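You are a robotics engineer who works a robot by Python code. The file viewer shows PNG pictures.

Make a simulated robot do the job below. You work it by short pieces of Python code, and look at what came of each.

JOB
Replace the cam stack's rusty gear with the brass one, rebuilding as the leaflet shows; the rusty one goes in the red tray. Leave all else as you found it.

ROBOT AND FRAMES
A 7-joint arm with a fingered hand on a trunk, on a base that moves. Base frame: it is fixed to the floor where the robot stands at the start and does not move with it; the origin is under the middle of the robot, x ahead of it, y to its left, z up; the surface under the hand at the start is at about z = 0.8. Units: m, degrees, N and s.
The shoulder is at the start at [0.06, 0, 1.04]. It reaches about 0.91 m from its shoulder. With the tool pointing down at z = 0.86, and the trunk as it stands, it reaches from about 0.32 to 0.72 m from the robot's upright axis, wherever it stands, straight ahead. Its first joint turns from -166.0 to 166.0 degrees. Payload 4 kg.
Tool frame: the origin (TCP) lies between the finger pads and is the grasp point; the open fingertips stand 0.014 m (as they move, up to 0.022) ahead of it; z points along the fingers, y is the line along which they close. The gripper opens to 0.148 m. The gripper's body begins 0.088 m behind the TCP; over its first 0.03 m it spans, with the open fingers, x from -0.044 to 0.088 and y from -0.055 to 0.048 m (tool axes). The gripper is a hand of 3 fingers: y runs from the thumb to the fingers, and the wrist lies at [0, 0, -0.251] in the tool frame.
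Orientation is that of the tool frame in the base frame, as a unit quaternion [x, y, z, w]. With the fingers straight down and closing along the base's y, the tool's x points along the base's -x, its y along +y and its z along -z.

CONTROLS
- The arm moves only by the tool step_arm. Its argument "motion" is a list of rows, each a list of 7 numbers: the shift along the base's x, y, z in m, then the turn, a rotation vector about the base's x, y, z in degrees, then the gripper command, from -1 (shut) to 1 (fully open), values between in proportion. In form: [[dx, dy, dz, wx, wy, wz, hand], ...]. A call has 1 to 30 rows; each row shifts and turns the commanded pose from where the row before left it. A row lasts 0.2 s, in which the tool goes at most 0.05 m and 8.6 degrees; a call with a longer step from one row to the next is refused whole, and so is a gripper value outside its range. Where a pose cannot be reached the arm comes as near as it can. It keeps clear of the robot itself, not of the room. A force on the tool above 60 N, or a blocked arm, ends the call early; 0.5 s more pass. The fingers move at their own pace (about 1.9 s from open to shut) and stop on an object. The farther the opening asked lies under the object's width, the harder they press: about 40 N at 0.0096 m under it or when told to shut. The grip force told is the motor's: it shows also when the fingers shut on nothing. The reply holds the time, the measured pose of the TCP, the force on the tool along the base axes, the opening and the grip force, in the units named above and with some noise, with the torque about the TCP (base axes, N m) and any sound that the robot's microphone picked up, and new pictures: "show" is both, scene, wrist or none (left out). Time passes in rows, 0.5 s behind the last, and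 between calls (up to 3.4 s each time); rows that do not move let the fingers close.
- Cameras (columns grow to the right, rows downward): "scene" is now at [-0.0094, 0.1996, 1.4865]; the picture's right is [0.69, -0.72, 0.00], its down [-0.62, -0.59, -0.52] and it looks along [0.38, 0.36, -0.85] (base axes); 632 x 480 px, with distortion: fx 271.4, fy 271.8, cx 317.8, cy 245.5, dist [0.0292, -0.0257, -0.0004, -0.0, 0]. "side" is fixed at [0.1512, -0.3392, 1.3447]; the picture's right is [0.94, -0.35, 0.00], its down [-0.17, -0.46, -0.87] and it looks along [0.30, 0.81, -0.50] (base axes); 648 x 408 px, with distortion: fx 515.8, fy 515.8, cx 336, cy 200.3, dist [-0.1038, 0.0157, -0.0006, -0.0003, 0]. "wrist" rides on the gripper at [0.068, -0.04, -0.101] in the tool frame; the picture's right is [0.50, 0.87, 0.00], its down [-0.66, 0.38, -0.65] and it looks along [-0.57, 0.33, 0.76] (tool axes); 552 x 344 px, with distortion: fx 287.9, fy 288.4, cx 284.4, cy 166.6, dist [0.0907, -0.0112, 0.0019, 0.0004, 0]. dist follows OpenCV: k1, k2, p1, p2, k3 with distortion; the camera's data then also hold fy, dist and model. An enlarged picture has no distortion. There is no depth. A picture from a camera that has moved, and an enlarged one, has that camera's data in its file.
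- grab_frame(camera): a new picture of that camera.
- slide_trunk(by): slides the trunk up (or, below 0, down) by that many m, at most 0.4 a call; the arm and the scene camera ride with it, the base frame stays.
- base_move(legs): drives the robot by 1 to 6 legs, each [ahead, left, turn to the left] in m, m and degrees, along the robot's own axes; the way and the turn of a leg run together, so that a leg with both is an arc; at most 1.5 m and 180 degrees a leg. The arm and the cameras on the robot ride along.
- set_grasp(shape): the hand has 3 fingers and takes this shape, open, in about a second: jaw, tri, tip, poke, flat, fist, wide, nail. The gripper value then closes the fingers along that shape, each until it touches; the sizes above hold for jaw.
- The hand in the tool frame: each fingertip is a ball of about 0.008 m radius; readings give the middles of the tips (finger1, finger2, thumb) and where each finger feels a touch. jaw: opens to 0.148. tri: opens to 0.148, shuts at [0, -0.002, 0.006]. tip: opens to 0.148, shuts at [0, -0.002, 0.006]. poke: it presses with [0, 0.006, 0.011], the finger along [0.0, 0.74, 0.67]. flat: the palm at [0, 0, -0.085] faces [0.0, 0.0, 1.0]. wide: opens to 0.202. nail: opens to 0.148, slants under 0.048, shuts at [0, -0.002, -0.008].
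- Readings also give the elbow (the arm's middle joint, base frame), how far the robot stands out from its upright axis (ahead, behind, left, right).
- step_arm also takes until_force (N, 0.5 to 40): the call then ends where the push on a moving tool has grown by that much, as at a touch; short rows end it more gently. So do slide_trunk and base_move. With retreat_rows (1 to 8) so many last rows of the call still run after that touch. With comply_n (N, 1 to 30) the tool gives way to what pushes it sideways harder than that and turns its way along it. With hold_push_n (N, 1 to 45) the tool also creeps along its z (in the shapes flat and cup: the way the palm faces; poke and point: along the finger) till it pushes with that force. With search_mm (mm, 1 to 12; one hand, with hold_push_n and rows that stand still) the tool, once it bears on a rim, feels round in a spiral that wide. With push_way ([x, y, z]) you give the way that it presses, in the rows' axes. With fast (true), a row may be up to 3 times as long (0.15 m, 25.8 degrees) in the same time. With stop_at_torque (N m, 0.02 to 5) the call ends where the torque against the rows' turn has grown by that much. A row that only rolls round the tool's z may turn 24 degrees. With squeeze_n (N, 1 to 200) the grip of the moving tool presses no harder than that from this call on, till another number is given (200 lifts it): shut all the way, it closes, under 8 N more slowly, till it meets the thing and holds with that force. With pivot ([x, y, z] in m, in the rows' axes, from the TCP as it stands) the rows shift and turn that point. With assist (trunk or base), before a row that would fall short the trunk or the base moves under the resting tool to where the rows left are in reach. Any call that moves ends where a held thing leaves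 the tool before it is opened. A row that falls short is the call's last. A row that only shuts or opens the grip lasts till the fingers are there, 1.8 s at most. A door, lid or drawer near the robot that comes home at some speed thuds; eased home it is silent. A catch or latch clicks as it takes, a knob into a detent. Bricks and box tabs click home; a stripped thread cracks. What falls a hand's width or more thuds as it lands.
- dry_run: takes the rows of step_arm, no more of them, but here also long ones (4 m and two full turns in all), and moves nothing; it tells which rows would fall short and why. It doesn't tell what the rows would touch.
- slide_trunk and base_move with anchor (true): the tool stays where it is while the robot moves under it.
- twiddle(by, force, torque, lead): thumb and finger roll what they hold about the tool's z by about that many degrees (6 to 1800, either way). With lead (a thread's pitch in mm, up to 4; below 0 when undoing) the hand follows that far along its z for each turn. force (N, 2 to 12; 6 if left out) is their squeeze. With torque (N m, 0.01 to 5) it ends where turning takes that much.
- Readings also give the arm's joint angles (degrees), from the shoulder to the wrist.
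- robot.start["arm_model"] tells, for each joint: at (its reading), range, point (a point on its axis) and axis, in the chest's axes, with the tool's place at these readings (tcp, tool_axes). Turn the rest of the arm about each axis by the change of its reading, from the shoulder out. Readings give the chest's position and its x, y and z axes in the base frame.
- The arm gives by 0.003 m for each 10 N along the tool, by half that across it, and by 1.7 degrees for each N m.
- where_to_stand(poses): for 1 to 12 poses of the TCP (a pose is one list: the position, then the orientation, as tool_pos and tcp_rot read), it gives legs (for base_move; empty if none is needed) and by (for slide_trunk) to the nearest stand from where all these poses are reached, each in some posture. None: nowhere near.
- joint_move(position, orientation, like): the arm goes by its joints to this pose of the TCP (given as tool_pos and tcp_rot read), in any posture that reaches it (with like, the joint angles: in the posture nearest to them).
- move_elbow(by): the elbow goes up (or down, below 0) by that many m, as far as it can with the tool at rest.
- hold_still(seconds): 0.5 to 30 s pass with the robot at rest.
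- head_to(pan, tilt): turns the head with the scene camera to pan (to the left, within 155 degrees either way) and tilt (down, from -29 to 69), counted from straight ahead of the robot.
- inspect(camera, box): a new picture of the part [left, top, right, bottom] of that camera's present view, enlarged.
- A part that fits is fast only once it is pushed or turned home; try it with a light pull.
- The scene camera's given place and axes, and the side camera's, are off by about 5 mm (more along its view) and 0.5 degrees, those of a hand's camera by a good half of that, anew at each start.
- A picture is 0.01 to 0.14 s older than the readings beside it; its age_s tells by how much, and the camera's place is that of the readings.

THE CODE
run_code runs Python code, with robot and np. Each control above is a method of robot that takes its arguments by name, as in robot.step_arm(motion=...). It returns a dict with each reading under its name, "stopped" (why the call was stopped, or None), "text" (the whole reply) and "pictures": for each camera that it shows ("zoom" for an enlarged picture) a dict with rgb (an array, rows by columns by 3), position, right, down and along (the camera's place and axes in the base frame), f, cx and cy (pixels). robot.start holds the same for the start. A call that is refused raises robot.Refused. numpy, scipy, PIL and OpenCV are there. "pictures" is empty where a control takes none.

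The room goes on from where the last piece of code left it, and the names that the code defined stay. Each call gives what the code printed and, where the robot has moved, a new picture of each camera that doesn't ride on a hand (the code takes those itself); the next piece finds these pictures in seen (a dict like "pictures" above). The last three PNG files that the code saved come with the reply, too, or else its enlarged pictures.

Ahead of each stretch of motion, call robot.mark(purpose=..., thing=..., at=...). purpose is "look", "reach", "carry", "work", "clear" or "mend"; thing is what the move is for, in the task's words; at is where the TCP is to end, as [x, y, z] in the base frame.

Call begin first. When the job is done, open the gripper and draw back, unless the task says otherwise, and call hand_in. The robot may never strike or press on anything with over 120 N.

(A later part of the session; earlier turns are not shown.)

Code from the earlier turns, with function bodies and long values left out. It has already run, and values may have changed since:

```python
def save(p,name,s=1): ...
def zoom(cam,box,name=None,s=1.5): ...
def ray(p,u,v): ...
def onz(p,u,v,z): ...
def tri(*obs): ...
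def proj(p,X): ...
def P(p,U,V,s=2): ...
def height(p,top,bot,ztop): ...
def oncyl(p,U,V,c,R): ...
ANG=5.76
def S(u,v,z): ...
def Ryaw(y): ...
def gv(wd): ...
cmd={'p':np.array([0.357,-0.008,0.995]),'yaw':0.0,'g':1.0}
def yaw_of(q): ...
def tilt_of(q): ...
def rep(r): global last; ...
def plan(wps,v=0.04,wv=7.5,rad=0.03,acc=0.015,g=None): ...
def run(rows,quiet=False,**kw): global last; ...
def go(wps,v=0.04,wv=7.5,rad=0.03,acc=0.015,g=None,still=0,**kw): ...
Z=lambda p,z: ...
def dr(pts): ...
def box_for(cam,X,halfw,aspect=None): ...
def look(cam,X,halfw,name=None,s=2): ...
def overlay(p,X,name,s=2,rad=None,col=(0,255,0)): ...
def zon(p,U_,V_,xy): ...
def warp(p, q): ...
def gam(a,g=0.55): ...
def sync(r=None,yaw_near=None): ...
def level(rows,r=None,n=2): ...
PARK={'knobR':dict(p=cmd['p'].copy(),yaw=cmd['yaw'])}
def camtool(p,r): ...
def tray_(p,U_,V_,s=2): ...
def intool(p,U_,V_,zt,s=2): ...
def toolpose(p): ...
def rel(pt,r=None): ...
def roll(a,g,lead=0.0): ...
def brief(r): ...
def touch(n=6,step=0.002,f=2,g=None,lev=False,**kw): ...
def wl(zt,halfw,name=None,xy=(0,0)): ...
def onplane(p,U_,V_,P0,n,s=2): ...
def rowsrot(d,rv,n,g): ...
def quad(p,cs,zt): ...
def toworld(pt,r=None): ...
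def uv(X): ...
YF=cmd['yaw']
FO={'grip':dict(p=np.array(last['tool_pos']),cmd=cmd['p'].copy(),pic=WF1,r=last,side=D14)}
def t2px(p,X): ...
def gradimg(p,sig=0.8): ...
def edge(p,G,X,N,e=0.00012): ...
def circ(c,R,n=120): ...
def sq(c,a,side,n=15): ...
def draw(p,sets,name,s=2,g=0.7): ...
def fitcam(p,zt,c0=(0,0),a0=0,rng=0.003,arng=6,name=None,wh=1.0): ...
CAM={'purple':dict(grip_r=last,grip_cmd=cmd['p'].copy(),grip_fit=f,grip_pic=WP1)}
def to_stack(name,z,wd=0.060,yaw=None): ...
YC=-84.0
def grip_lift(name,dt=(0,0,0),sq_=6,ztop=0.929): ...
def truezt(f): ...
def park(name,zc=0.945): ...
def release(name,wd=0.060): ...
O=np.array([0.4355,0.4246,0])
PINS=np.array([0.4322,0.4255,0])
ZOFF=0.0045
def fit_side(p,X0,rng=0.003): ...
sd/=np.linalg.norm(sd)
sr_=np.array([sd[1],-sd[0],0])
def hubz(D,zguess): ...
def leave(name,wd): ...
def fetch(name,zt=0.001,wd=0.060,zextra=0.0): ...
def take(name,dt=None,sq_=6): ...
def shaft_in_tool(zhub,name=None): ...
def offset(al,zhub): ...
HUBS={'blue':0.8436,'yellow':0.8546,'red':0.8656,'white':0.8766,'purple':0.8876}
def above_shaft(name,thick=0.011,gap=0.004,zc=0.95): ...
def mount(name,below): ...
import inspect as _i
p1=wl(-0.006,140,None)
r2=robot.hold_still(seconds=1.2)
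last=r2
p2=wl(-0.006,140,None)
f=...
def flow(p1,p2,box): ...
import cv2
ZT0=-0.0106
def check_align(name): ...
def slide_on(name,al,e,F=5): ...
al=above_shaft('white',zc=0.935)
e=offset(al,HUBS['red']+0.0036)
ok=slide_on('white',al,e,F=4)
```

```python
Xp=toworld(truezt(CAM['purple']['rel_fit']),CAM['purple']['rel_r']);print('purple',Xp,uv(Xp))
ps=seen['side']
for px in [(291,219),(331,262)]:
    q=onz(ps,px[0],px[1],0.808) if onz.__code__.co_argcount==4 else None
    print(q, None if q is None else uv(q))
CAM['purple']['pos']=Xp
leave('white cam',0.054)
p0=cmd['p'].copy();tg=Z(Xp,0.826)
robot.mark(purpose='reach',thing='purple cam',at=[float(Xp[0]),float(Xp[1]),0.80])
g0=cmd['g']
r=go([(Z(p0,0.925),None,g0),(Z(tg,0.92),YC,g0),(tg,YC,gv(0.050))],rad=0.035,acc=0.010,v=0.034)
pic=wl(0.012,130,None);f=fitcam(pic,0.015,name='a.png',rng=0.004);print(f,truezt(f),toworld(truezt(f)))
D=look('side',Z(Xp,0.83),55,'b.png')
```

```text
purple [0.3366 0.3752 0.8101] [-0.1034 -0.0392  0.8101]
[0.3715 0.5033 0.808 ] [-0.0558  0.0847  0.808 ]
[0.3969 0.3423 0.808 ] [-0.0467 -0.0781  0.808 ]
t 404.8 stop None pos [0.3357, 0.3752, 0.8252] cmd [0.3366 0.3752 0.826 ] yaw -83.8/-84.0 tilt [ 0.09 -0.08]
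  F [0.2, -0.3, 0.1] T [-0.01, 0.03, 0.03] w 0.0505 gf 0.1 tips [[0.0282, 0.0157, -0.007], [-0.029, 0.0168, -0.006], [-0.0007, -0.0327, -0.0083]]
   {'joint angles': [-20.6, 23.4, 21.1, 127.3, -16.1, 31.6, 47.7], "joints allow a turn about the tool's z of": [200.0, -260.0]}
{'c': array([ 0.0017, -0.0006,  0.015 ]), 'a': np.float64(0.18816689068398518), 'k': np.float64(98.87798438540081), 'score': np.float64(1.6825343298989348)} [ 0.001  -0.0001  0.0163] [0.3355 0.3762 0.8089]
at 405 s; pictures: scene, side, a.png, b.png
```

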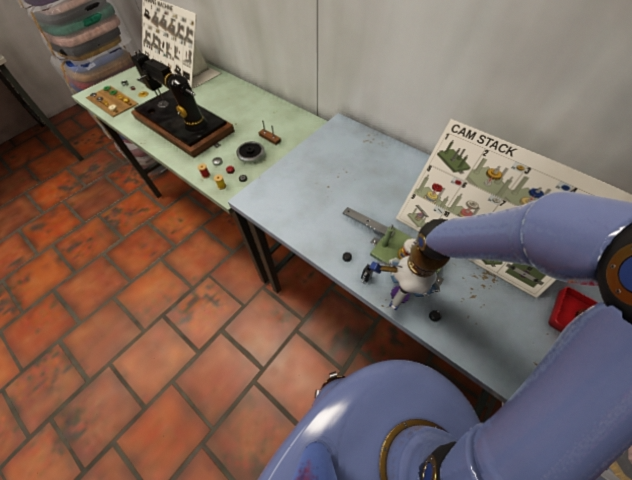

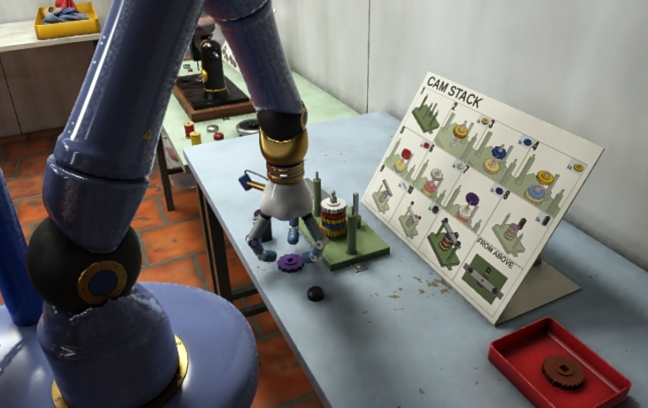

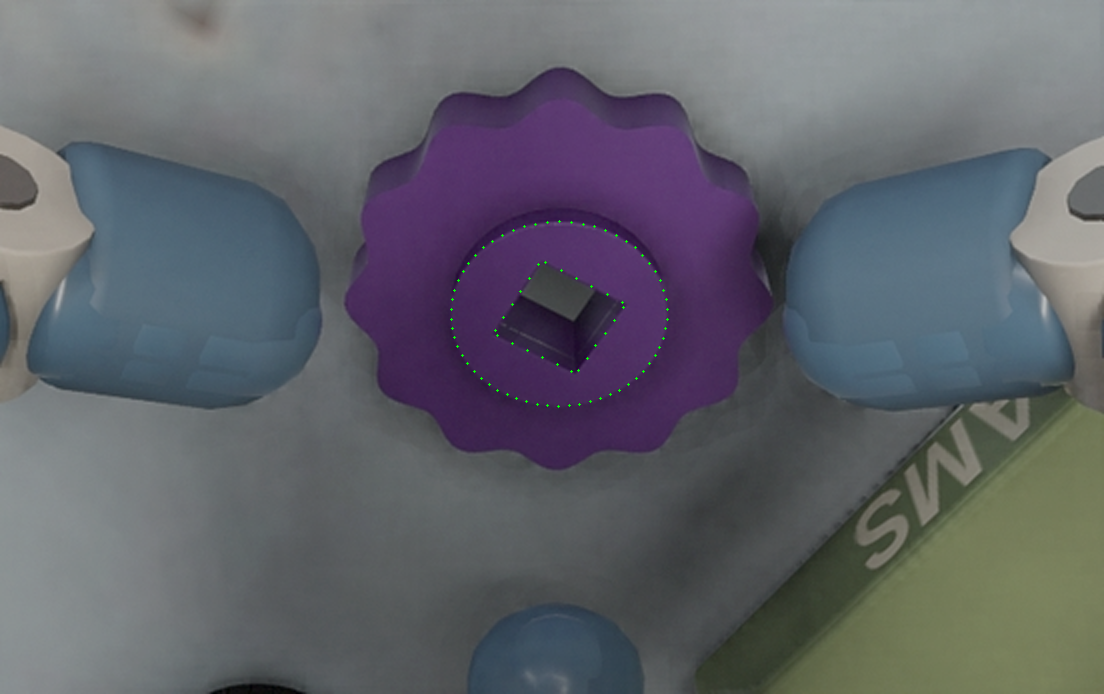

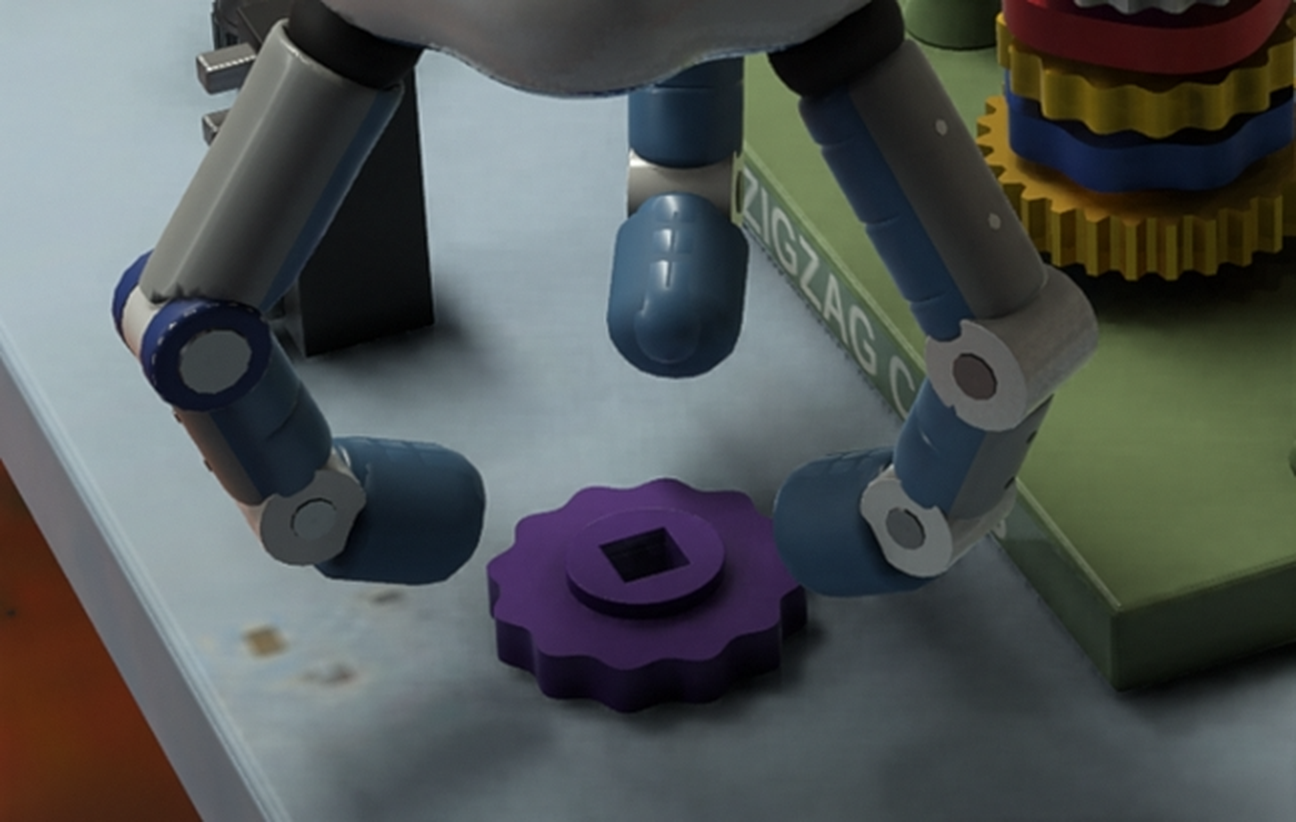

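```python
g=gv(0.050);d=rel([0.001,0.0,0])*[1,1,0]
rows=[[*map(float,d+[0,0,-0.0045]),0,0,0,g]]+[[0,0,-0.0045,0,0,0,g]]*3+[[0,0,-0.002,0,0,0,g]]*6
r=run([list(x) for x in rows],until_force=3);sync()
assert r['tool_pos'][2]<0.8035
r=run([[0,0,0,0,0,0,g]]*3+[[0,0,0,0,0,0,-1]]*2,squeeze_n=5,hold_push_n=5);sync()
robot.mark(purpose='carry',thing='purple cam',at=[*map(float,S(0,0,0.880))])
r=run([[0,0,0.002,0,0,0,-1],[0,0,0.003,0,0,0,-1]],squeeze_n=4)
pic=wl(-0.006,140,None);f=fitcam(pic,ZT0,name='a.png',rng=0.003);print(f,truezt(f));CAM['purple']['up_fit']=f
D=look('side',Z(Xp,0.815),50,'b.png')
```

```text
t 407.3 stop stopped in row 10: the force on the tool changed by as much as was asked; the commanded pose now lies on the row's line, as far along as the tool got pos [0.3364, 0.3754, 0.8001] cmd [0.3365 0.3762 0.796 ] yaw -83.8/-84.0 tilt [ 0.25 -0.07]
  F [0.3, -0.5, 0.9] T [0.01, -0.01, -0.01] w 0.0501 gf 0.1 tips [[0.0282, 0.0157, -0.007], [-0.0291, 0.0163, -0.0071], [-0.0007, -0.0327, -0.0083]]
   {'touch': [[0.0263, 0.013, 0.002], [-0.0241, 0.0169, 0.002], [0.001, -0.0285, 0.0003]], 'joint angles': [-22.9, 27.1, 18.6, 127.6, -18.6, 27.7, 50.0], "joints allow a turn about the tool's z of": [200.0, -270.0], 'stopped in row 10': "the force on the tool changed by as much as was asked; the commanded pose now lies on the row's line, as far along as the tool got"}
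t 408.8 stop None pos [0.3363, 0.3746, 0.7996] cmd [0.3364 0.3754 0.8001] yaw -83.8/-83.8 tilt [0.08 0.09]
  F [-0.4, 0.1, 1.0] T [-0.01, 0.04, 0.02] w 0.0426 gf 5.0 tips [[0.0261, 0.0147, -0.0081], [-0.0251, 0.0146, -0.0094], [0.0001, -0.0305, -0.0079]]
   {'mean force': [0.38, 0.08, 2.97], 'touch': [[0.0212, 0.0109, -0.008], [-0.0211, 0.0109, -0.0081], [0.0001, -0.0265, -0.0053]], 'joint angles': [-23.0, 27.4, 18.5, 127.6, -18.7, 27.4, 50.1], "joints allow a turn about the tool's z of": [200.0, -270.0]}
t 409.5 stop None pos [0.3375, 0.3752, 0.8028] cmd [0.3363 0.3746 0.8046] yaw -83.8/-83.8 tilt [0.24 0.09]
  F [0.0, 0.5, -0.8] T [0.04, -0.01, -0.01] w 0.0426 gf 4.4 tips [[0.0261, 0.0147, -0.0081], [-0.0251, 0.0146, -0.0094], [0.0001, -0.0305, -0.0079]]
   {'touch': [[0.0209, 0.0111, -0.0076], [-0.0203, 0.0111, -0.0081], [0.0012, -0.024, -0.0079]], 'joint angles': [-22.8, 26.7, 18.8, 127.7, -18.3, 27.9, 49.8], "joints allow a turn about the tool's z of": [200.0, -270.0]}
{'c': array([-0.    , -0.0005, -0.0106]), 'a': np.float64(0.6086680776311217), 'k': np.float64(100.19045673486683), 'score': np.float64(1.5775096724318856)} [ 0.0001 -0.0006 -0.0108]
at 410 s; pictures: scene, side, a.png, b.png
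```

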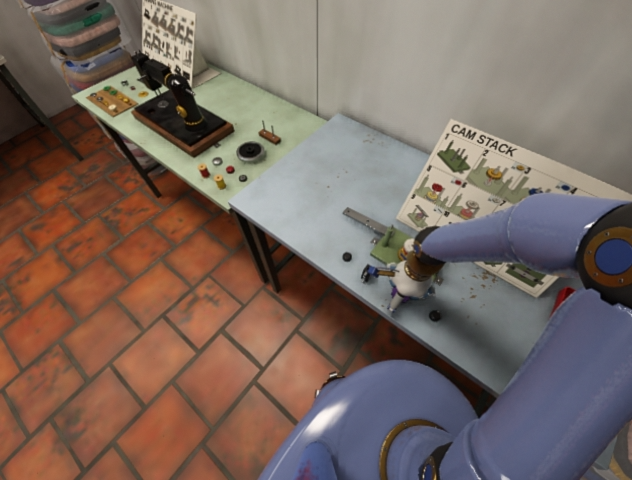

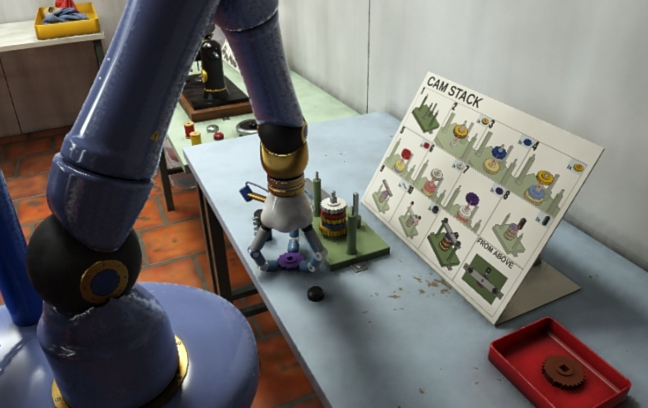

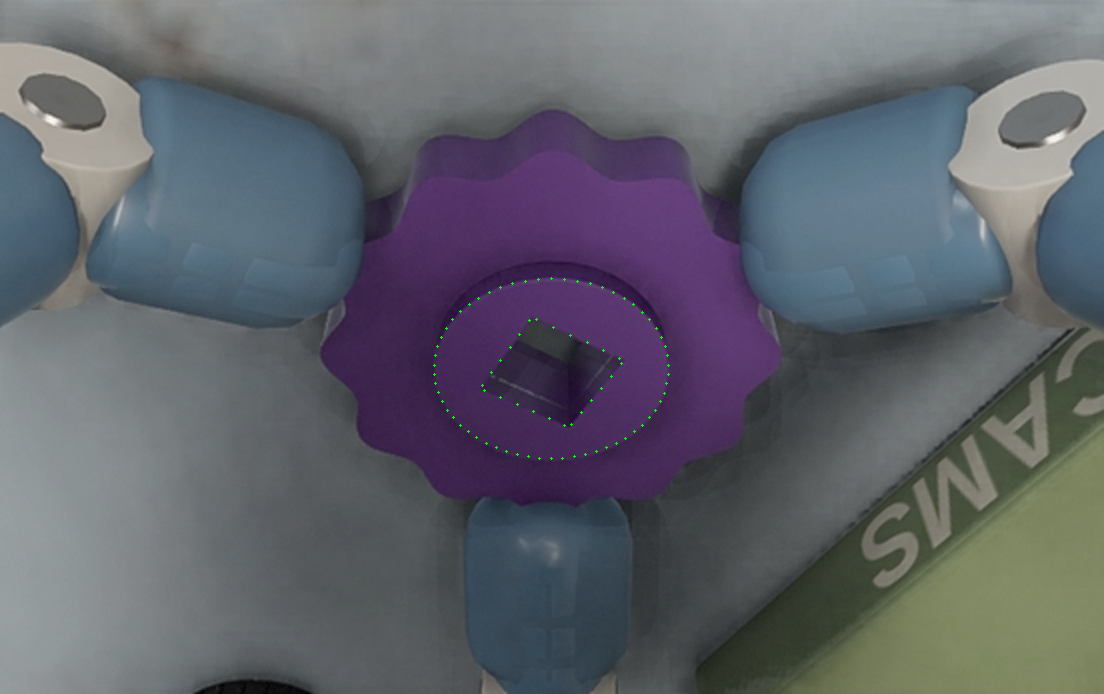

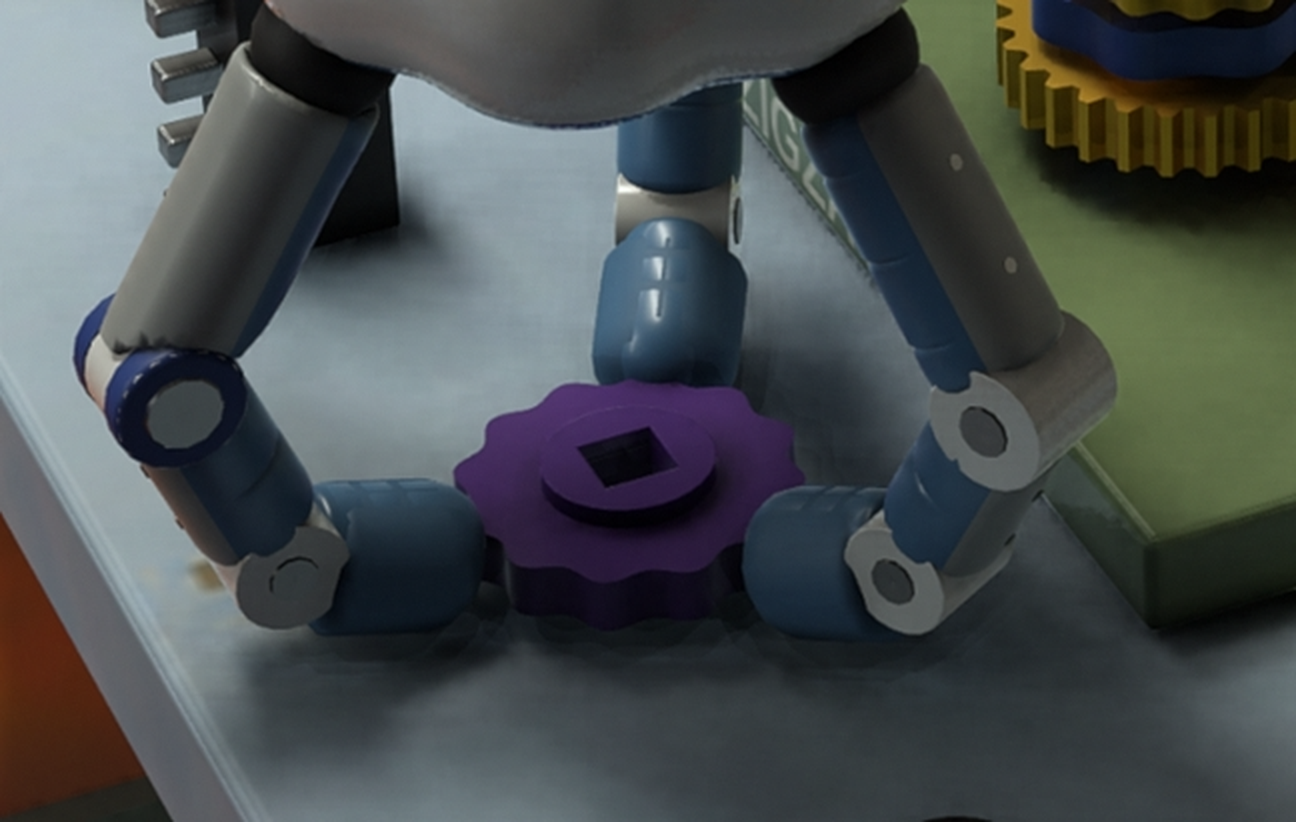

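```python
al=above_shaft('purple',zc=0.935);e=offset(al,HUBS['white']+0.0036);print('e',e)
if np.linalg.norm(e)<0.0035 and al['f']['score']>1 and al['c'][2]<-0.009: print(slide_on('purple',al,e,F=4))
```

```text
t 412.1 stop None pos [0.4361, 0.4246, 0.909] cmd [0.4361 0.4246 0.9076] yaw -83.8/-83.7 tilt [ 0.09 -0.08]
  F [0.8, 0.0, -0.7] T [-0.01, -0.01, 0.0] w 0.046 gf 3.9 tips [[0.0269, 0.0144, -0.0085], [-0.0251, 0.0131, -0.0086], [0.0001, -0.0305, -0.0079]]
   {'touch': [[0.0212, 0.0113, -0.0076], [-0.0198, 0.0114, -0.0076], [0.0013, -0.0239, -0.0087]], 'joint angles': [-19.4, 28.1, 22.0, 99.8, -12.7, 54.4, 40.3], "joints allow a turn about the tool's z of": [190.0, -250.0]}
fit {'c': array([-0.0001, -0.0006, -0.0106]), 'a': np.float64(-0.10330429983788152), 'k': np.float64(100.49810434606383), 'score': np.float64(1.6767046661375349)} [ 0.0002 -0.0008 -0.011 ]
hole - shaft by readings [-0.0002  0.0001]  by side camera: lateral -0.0008 depth 0.0017 ang 1.1 score 1.85  readings: lateral -0.0003 depth 0.0001
wrist: hole - shaft lateral 0.0015 depth -0.0024 (score 0.83)
two laterals: lateral -0.0008 depth -0.0009
e [-0.0003 -0.0017  0.    ]
t 414.8 stop stopped in row 11: the force on the tool changed by as much as was asked; the commanded pose now lies on the row's line, as far along as the tool got pos [0.4361, 0.4271, 0.8789] cmd [0.4364 0.4262 0.8718] yaw -84.0/-83.7 tilt [0.16 0.01]
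  F [0.0, -0.8, 0.5] T [-0.01, 0.02, 0.01] w 0.043 gf 4.1 tips [[0.0251, 0.0134, -0.009], [-0.0258, 0.0131, -0.0089], [0.0001, -0.0305, -0.0079]]
   {'touch': [[0.0187, 0.0109, -0.0084], [-0.0208, 0.0114, -0.0086], [-0.0004, -0.0238, -0.0083]], 'joint angles': [-20.5, 31.0, 20.9, 101.2, -14.0, 50.1, 41.5], "joints allow a turn about the tool's z of": [190.0, -250.0], 'stopped in row 11': "the force on the tool changed by as much as was asked; the commanded pose now lies on the row's line, as far along as the tool got"}
{'c': array([-0.0025,  0.0001, -0.0106]), 'a': np.float64(0.6550422314756218), 'k': np.float64(102.14741969255107), 'score': np.float64(1.3931887452577976)} [-0.001  -0.0007 -0.0125]
expected TCP z 0.8802; hub z by side (np.float64(0.8873577533375112), np.float64(-1.8095699164287273), np.float64(1.5018705958583358)) should be 0.8876
True
at 415 s; pictures: scene, side, c.png, a.png, b.png
```

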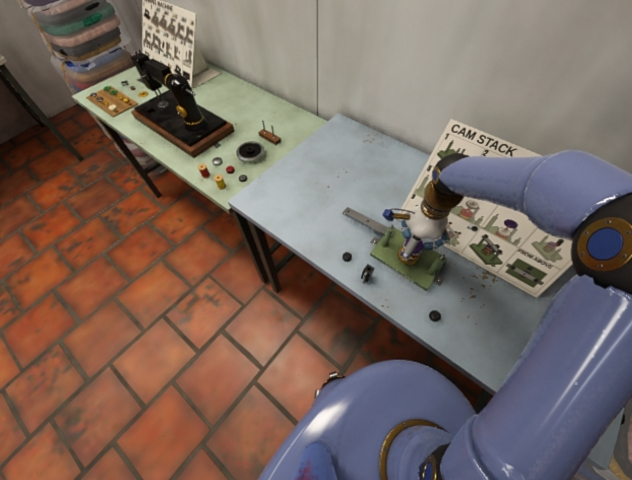

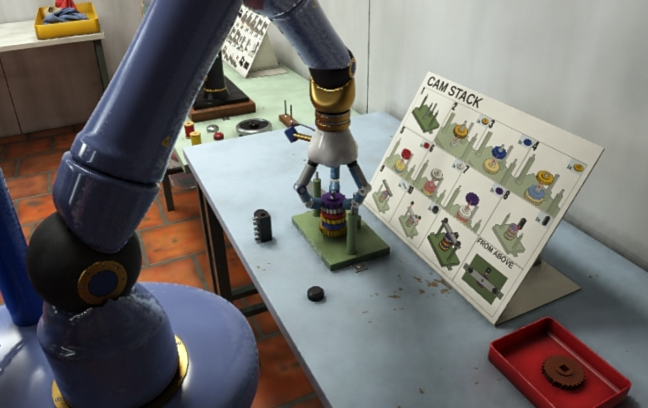

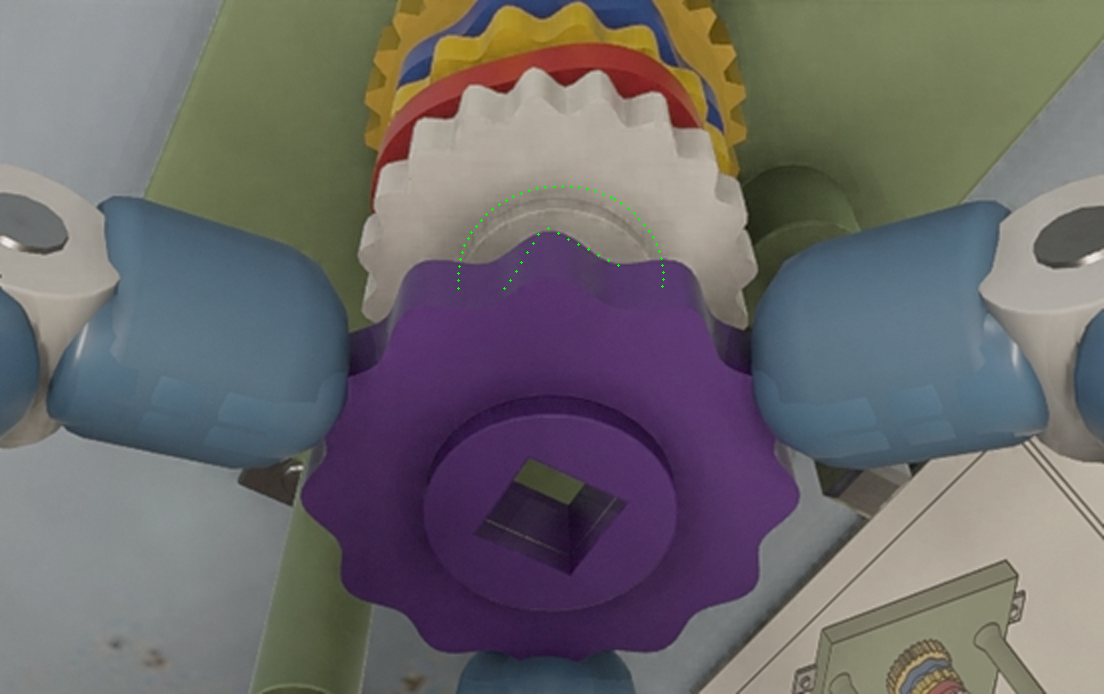

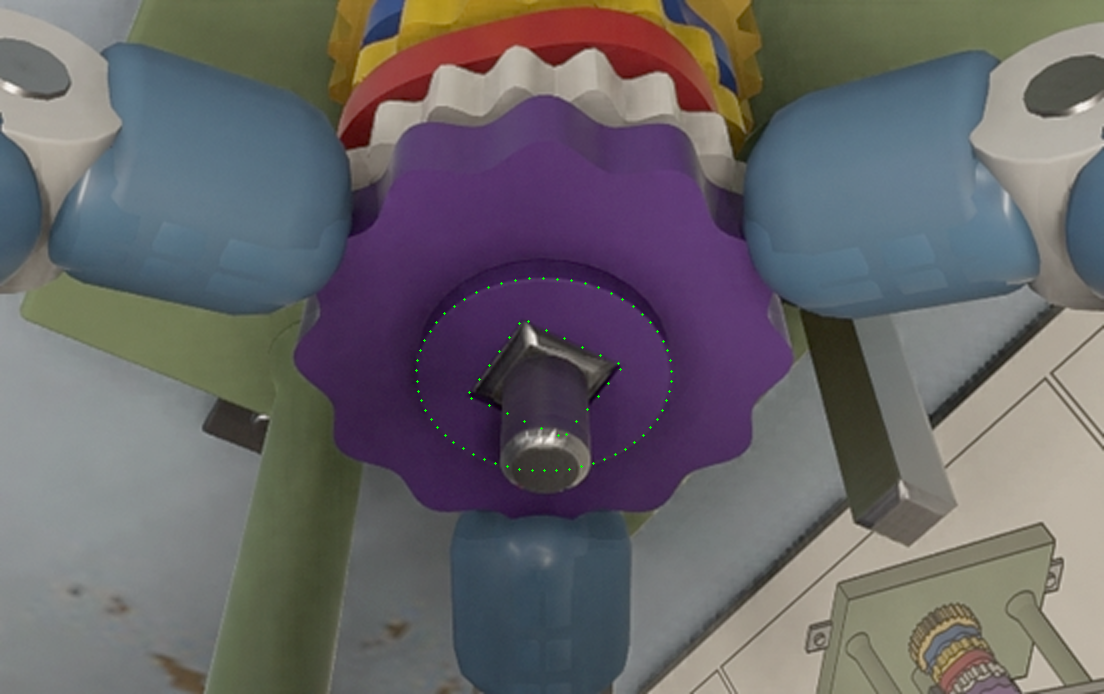

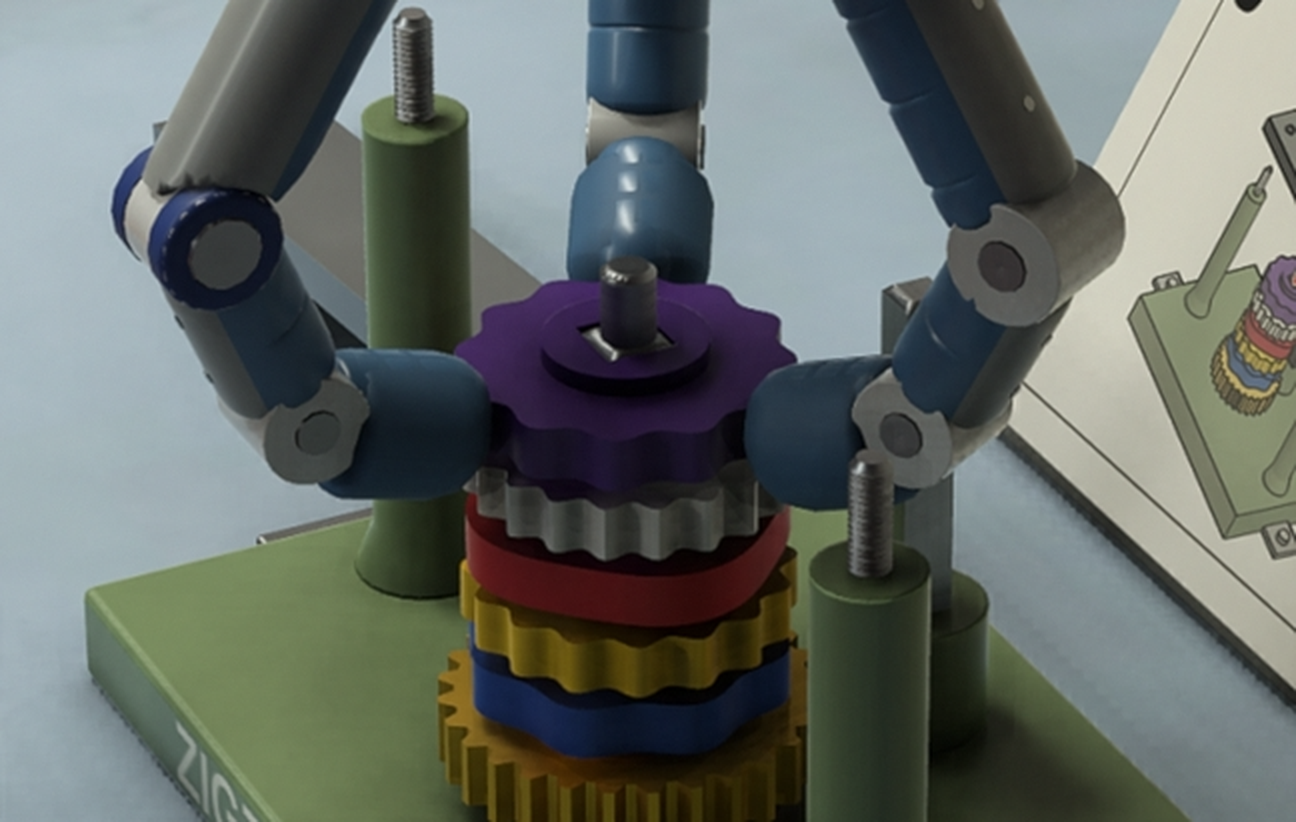

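```python
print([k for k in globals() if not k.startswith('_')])
print({k:(list(v.keys()) if isinstance(v,dict) else type(v)) for k,v in FO.items()})
print(PARK)
from PIL import Image
def sv(p,name,s=2):
    im=Image.fromarray(p['rgb']);im.resize((im.width*s,im.height*s),Image.LANCZOS).save(name)
def findpic(d):
    if isinstance(d,dict):
        if 'rgb' in d: return d
        for v in d.values():
            q=findpic(v)
            if q is not None: return q
    if isinstance(d,(list,tuple)):
        for v in d:
            q=findpic(v)
            if q is not None: return q
sv(findpic(FO['grip']),'a.png');sv(findpic(FO['up']),'b.png')
look('side',PARK['fol']['p']+np.array([0,0,-0.025]),35,'c.png')
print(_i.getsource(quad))
```

```text
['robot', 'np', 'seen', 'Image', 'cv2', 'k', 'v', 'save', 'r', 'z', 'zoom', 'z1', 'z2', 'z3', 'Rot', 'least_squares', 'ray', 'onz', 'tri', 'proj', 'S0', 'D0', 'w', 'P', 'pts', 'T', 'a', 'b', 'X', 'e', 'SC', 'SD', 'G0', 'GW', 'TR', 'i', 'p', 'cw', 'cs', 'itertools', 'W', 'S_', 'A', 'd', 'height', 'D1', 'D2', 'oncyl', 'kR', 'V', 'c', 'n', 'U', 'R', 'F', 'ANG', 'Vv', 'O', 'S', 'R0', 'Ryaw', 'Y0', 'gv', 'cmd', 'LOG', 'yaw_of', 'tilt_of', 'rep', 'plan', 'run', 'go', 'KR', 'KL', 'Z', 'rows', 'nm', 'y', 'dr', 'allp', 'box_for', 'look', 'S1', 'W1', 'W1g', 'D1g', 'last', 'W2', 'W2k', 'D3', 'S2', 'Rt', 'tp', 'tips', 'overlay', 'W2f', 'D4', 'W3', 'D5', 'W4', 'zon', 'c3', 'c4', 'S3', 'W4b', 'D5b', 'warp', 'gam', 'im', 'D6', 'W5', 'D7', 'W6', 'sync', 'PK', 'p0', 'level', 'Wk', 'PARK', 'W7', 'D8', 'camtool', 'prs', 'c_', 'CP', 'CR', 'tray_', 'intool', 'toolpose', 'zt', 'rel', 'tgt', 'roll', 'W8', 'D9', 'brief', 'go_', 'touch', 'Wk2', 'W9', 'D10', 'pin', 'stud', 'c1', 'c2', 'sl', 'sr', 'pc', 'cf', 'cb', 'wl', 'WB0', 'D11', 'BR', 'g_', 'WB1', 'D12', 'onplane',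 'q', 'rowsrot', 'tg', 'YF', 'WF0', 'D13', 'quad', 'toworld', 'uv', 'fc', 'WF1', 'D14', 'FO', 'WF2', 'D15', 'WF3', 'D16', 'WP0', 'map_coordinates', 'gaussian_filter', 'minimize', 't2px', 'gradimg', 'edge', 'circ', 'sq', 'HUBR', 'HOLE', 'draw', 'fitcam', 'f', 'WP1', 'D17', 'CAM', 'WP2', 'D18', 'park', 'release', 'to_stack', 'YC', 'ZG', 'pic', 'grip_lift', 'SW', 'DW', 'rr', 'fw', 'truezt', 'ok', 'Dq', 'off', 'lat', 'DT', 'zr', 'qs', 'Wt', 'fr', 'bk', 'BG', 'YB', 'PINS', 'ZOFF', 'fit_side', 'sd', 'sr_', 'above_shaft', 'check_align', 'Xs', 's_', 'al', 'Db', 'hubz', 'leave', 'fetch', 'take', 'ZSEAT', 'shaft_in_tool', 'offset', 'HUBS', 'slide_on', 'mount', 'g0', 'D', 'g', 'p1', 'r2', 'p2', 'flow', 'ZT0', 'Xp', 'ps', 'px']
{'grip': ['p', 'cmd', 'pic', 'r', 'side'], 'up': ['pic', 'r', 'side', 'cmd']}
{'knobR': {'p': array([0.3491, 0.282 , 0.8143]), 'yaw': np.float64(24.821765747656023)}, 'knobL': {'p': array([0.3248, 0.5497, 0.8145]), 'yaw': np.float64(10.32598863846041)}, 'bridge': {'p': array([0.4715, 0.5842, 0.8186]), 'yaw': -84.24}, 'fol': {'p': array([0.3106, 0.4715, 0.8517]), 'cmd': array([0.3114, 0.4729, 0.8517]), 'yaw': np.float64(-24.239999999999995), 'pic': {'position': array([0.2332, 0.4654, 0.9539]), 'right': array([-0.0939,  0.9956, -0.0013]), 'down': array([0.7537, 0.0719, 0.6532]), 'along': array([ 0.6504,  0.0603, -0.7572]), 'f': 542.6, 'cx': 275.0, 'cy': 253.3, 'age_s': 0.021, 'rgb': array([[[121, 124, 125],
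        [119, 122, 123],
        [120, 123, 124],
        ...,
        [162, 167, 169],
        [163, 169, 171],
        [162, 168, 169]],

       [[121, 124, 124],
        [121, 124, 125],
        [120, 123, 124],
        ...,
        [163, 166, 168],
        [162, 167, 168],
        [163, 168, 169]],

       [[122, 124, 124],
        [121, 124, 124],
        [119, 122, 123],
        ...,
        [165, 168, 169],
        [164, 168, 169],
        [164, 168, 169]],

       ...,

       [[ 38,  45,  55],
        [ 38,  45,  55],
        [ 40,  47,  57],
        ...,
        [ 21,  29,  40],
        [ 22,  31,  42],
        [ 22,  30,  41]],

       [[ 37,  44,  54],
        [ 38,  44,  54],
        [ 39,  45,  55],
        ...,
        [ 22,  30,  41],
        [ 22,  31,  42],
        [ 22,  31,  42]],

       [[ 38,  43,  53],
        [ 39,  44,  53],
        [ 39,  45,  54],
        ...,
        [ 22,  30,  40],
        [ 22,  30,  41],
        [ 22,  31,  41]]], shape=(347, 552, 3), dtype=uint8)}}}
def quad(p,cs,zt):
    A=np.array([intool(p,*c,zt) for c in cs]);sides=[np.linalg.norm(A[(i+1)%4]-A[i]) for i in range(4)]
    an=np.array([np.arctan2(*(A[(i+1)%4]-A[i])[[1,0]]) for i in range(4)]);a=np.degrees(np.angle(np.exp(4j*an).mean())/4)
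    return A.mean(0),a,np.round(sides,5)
at 415 s; pictures: a.png, b.png, c.png
```

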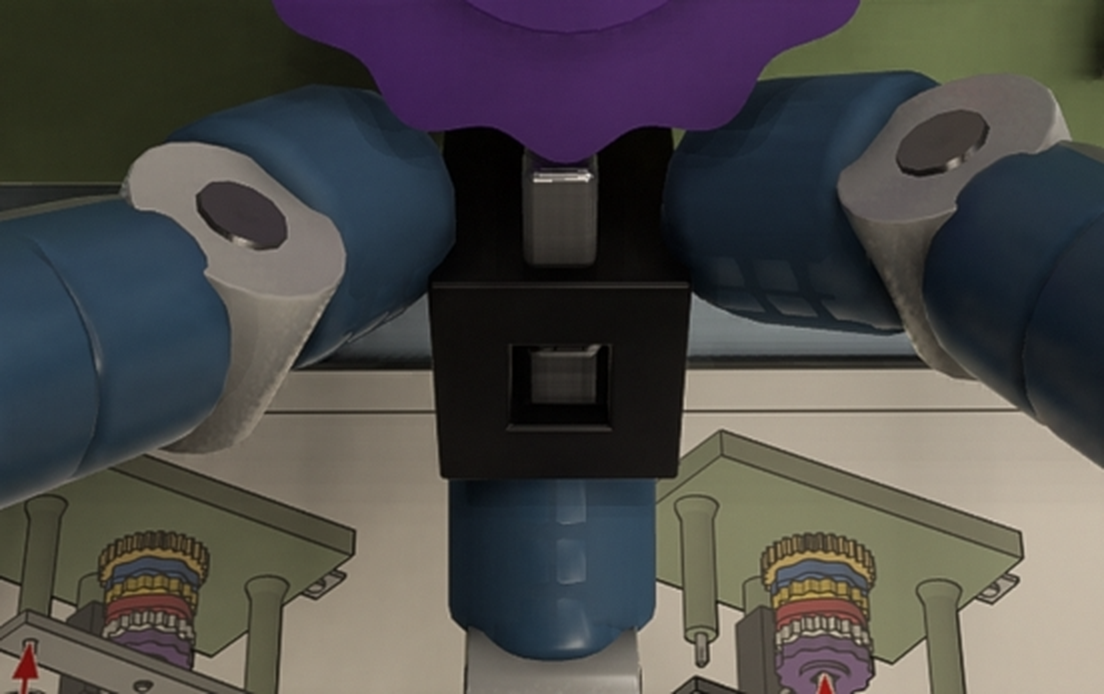

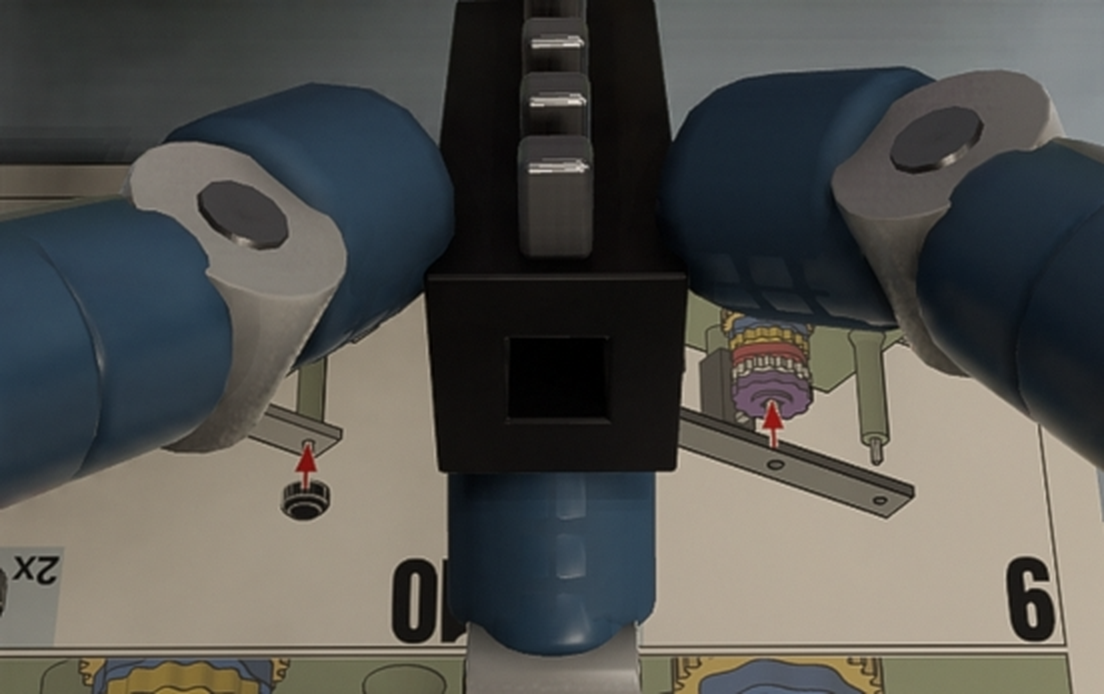

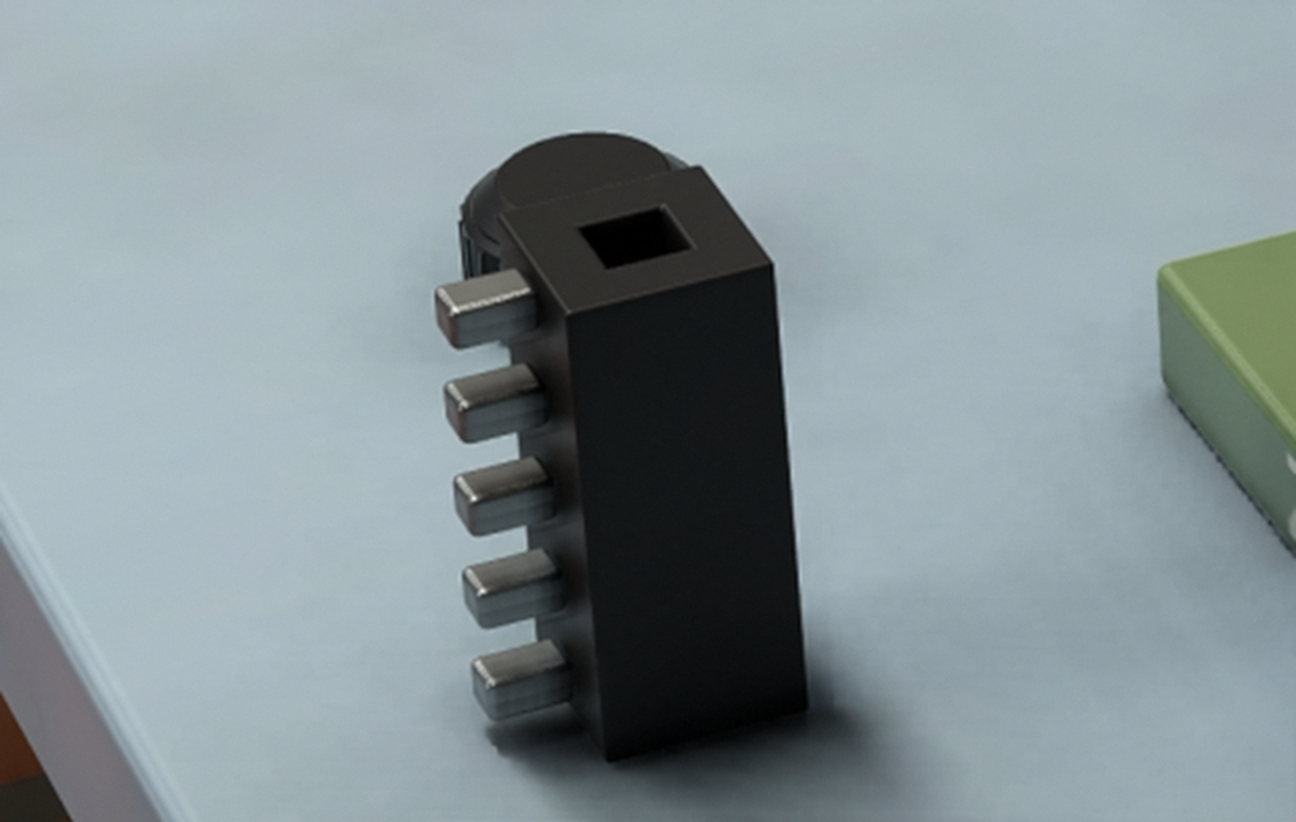

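```python
leave('purple cam',0.054)
p0=cmd['p'].copy();tg=PARK['fol']['cmd']+np.array([0,0,-0.0142])
robot.mark(purpose='reach',thing='follower',at=[*map(float,tg)])
g0=cmd['g']
r=go([(Z(p0,0.93),None,g0),(Z(tg,0.92),YF,gv(0.042)),(tg,YF,gv(0.040))],rad=0.03,acc=0.010,v=0.034)
pic=wl(-0.010,130,'a.png');WFa=pic
DFa=look('side',PARK['fol']['p']+np.array([0,0,-0.02]),45,'b.png')
sv(PARK['fol']['pic'],'c.png')
```

```text
t 419.7 stop None pos [0.312, 0.4727, 0.8397] cmd [0.3114 0.4729 0.8375] yaw -23.9/-24.2 tilt [0.14 0.09]
  F [0.1, -0.5, -0.4] T [-0.04, 0.04, 0.0] w 0.0399 gf 0.0 tips [[0.0238, 0.0144, -0.0084], [-0.0239, 0.0133, -0.0077], [0.0004, -0.0283, -0.0082]]
   {'joint angles': [-25.4, 29.9, 32.2, 116.0, -24.3, 40.4, 6.8], "joints allow a turn about the tool's z of": [240.0, -210.0]}
at 420 s; pictures: scene, side, a.png, b.png, c.png
```

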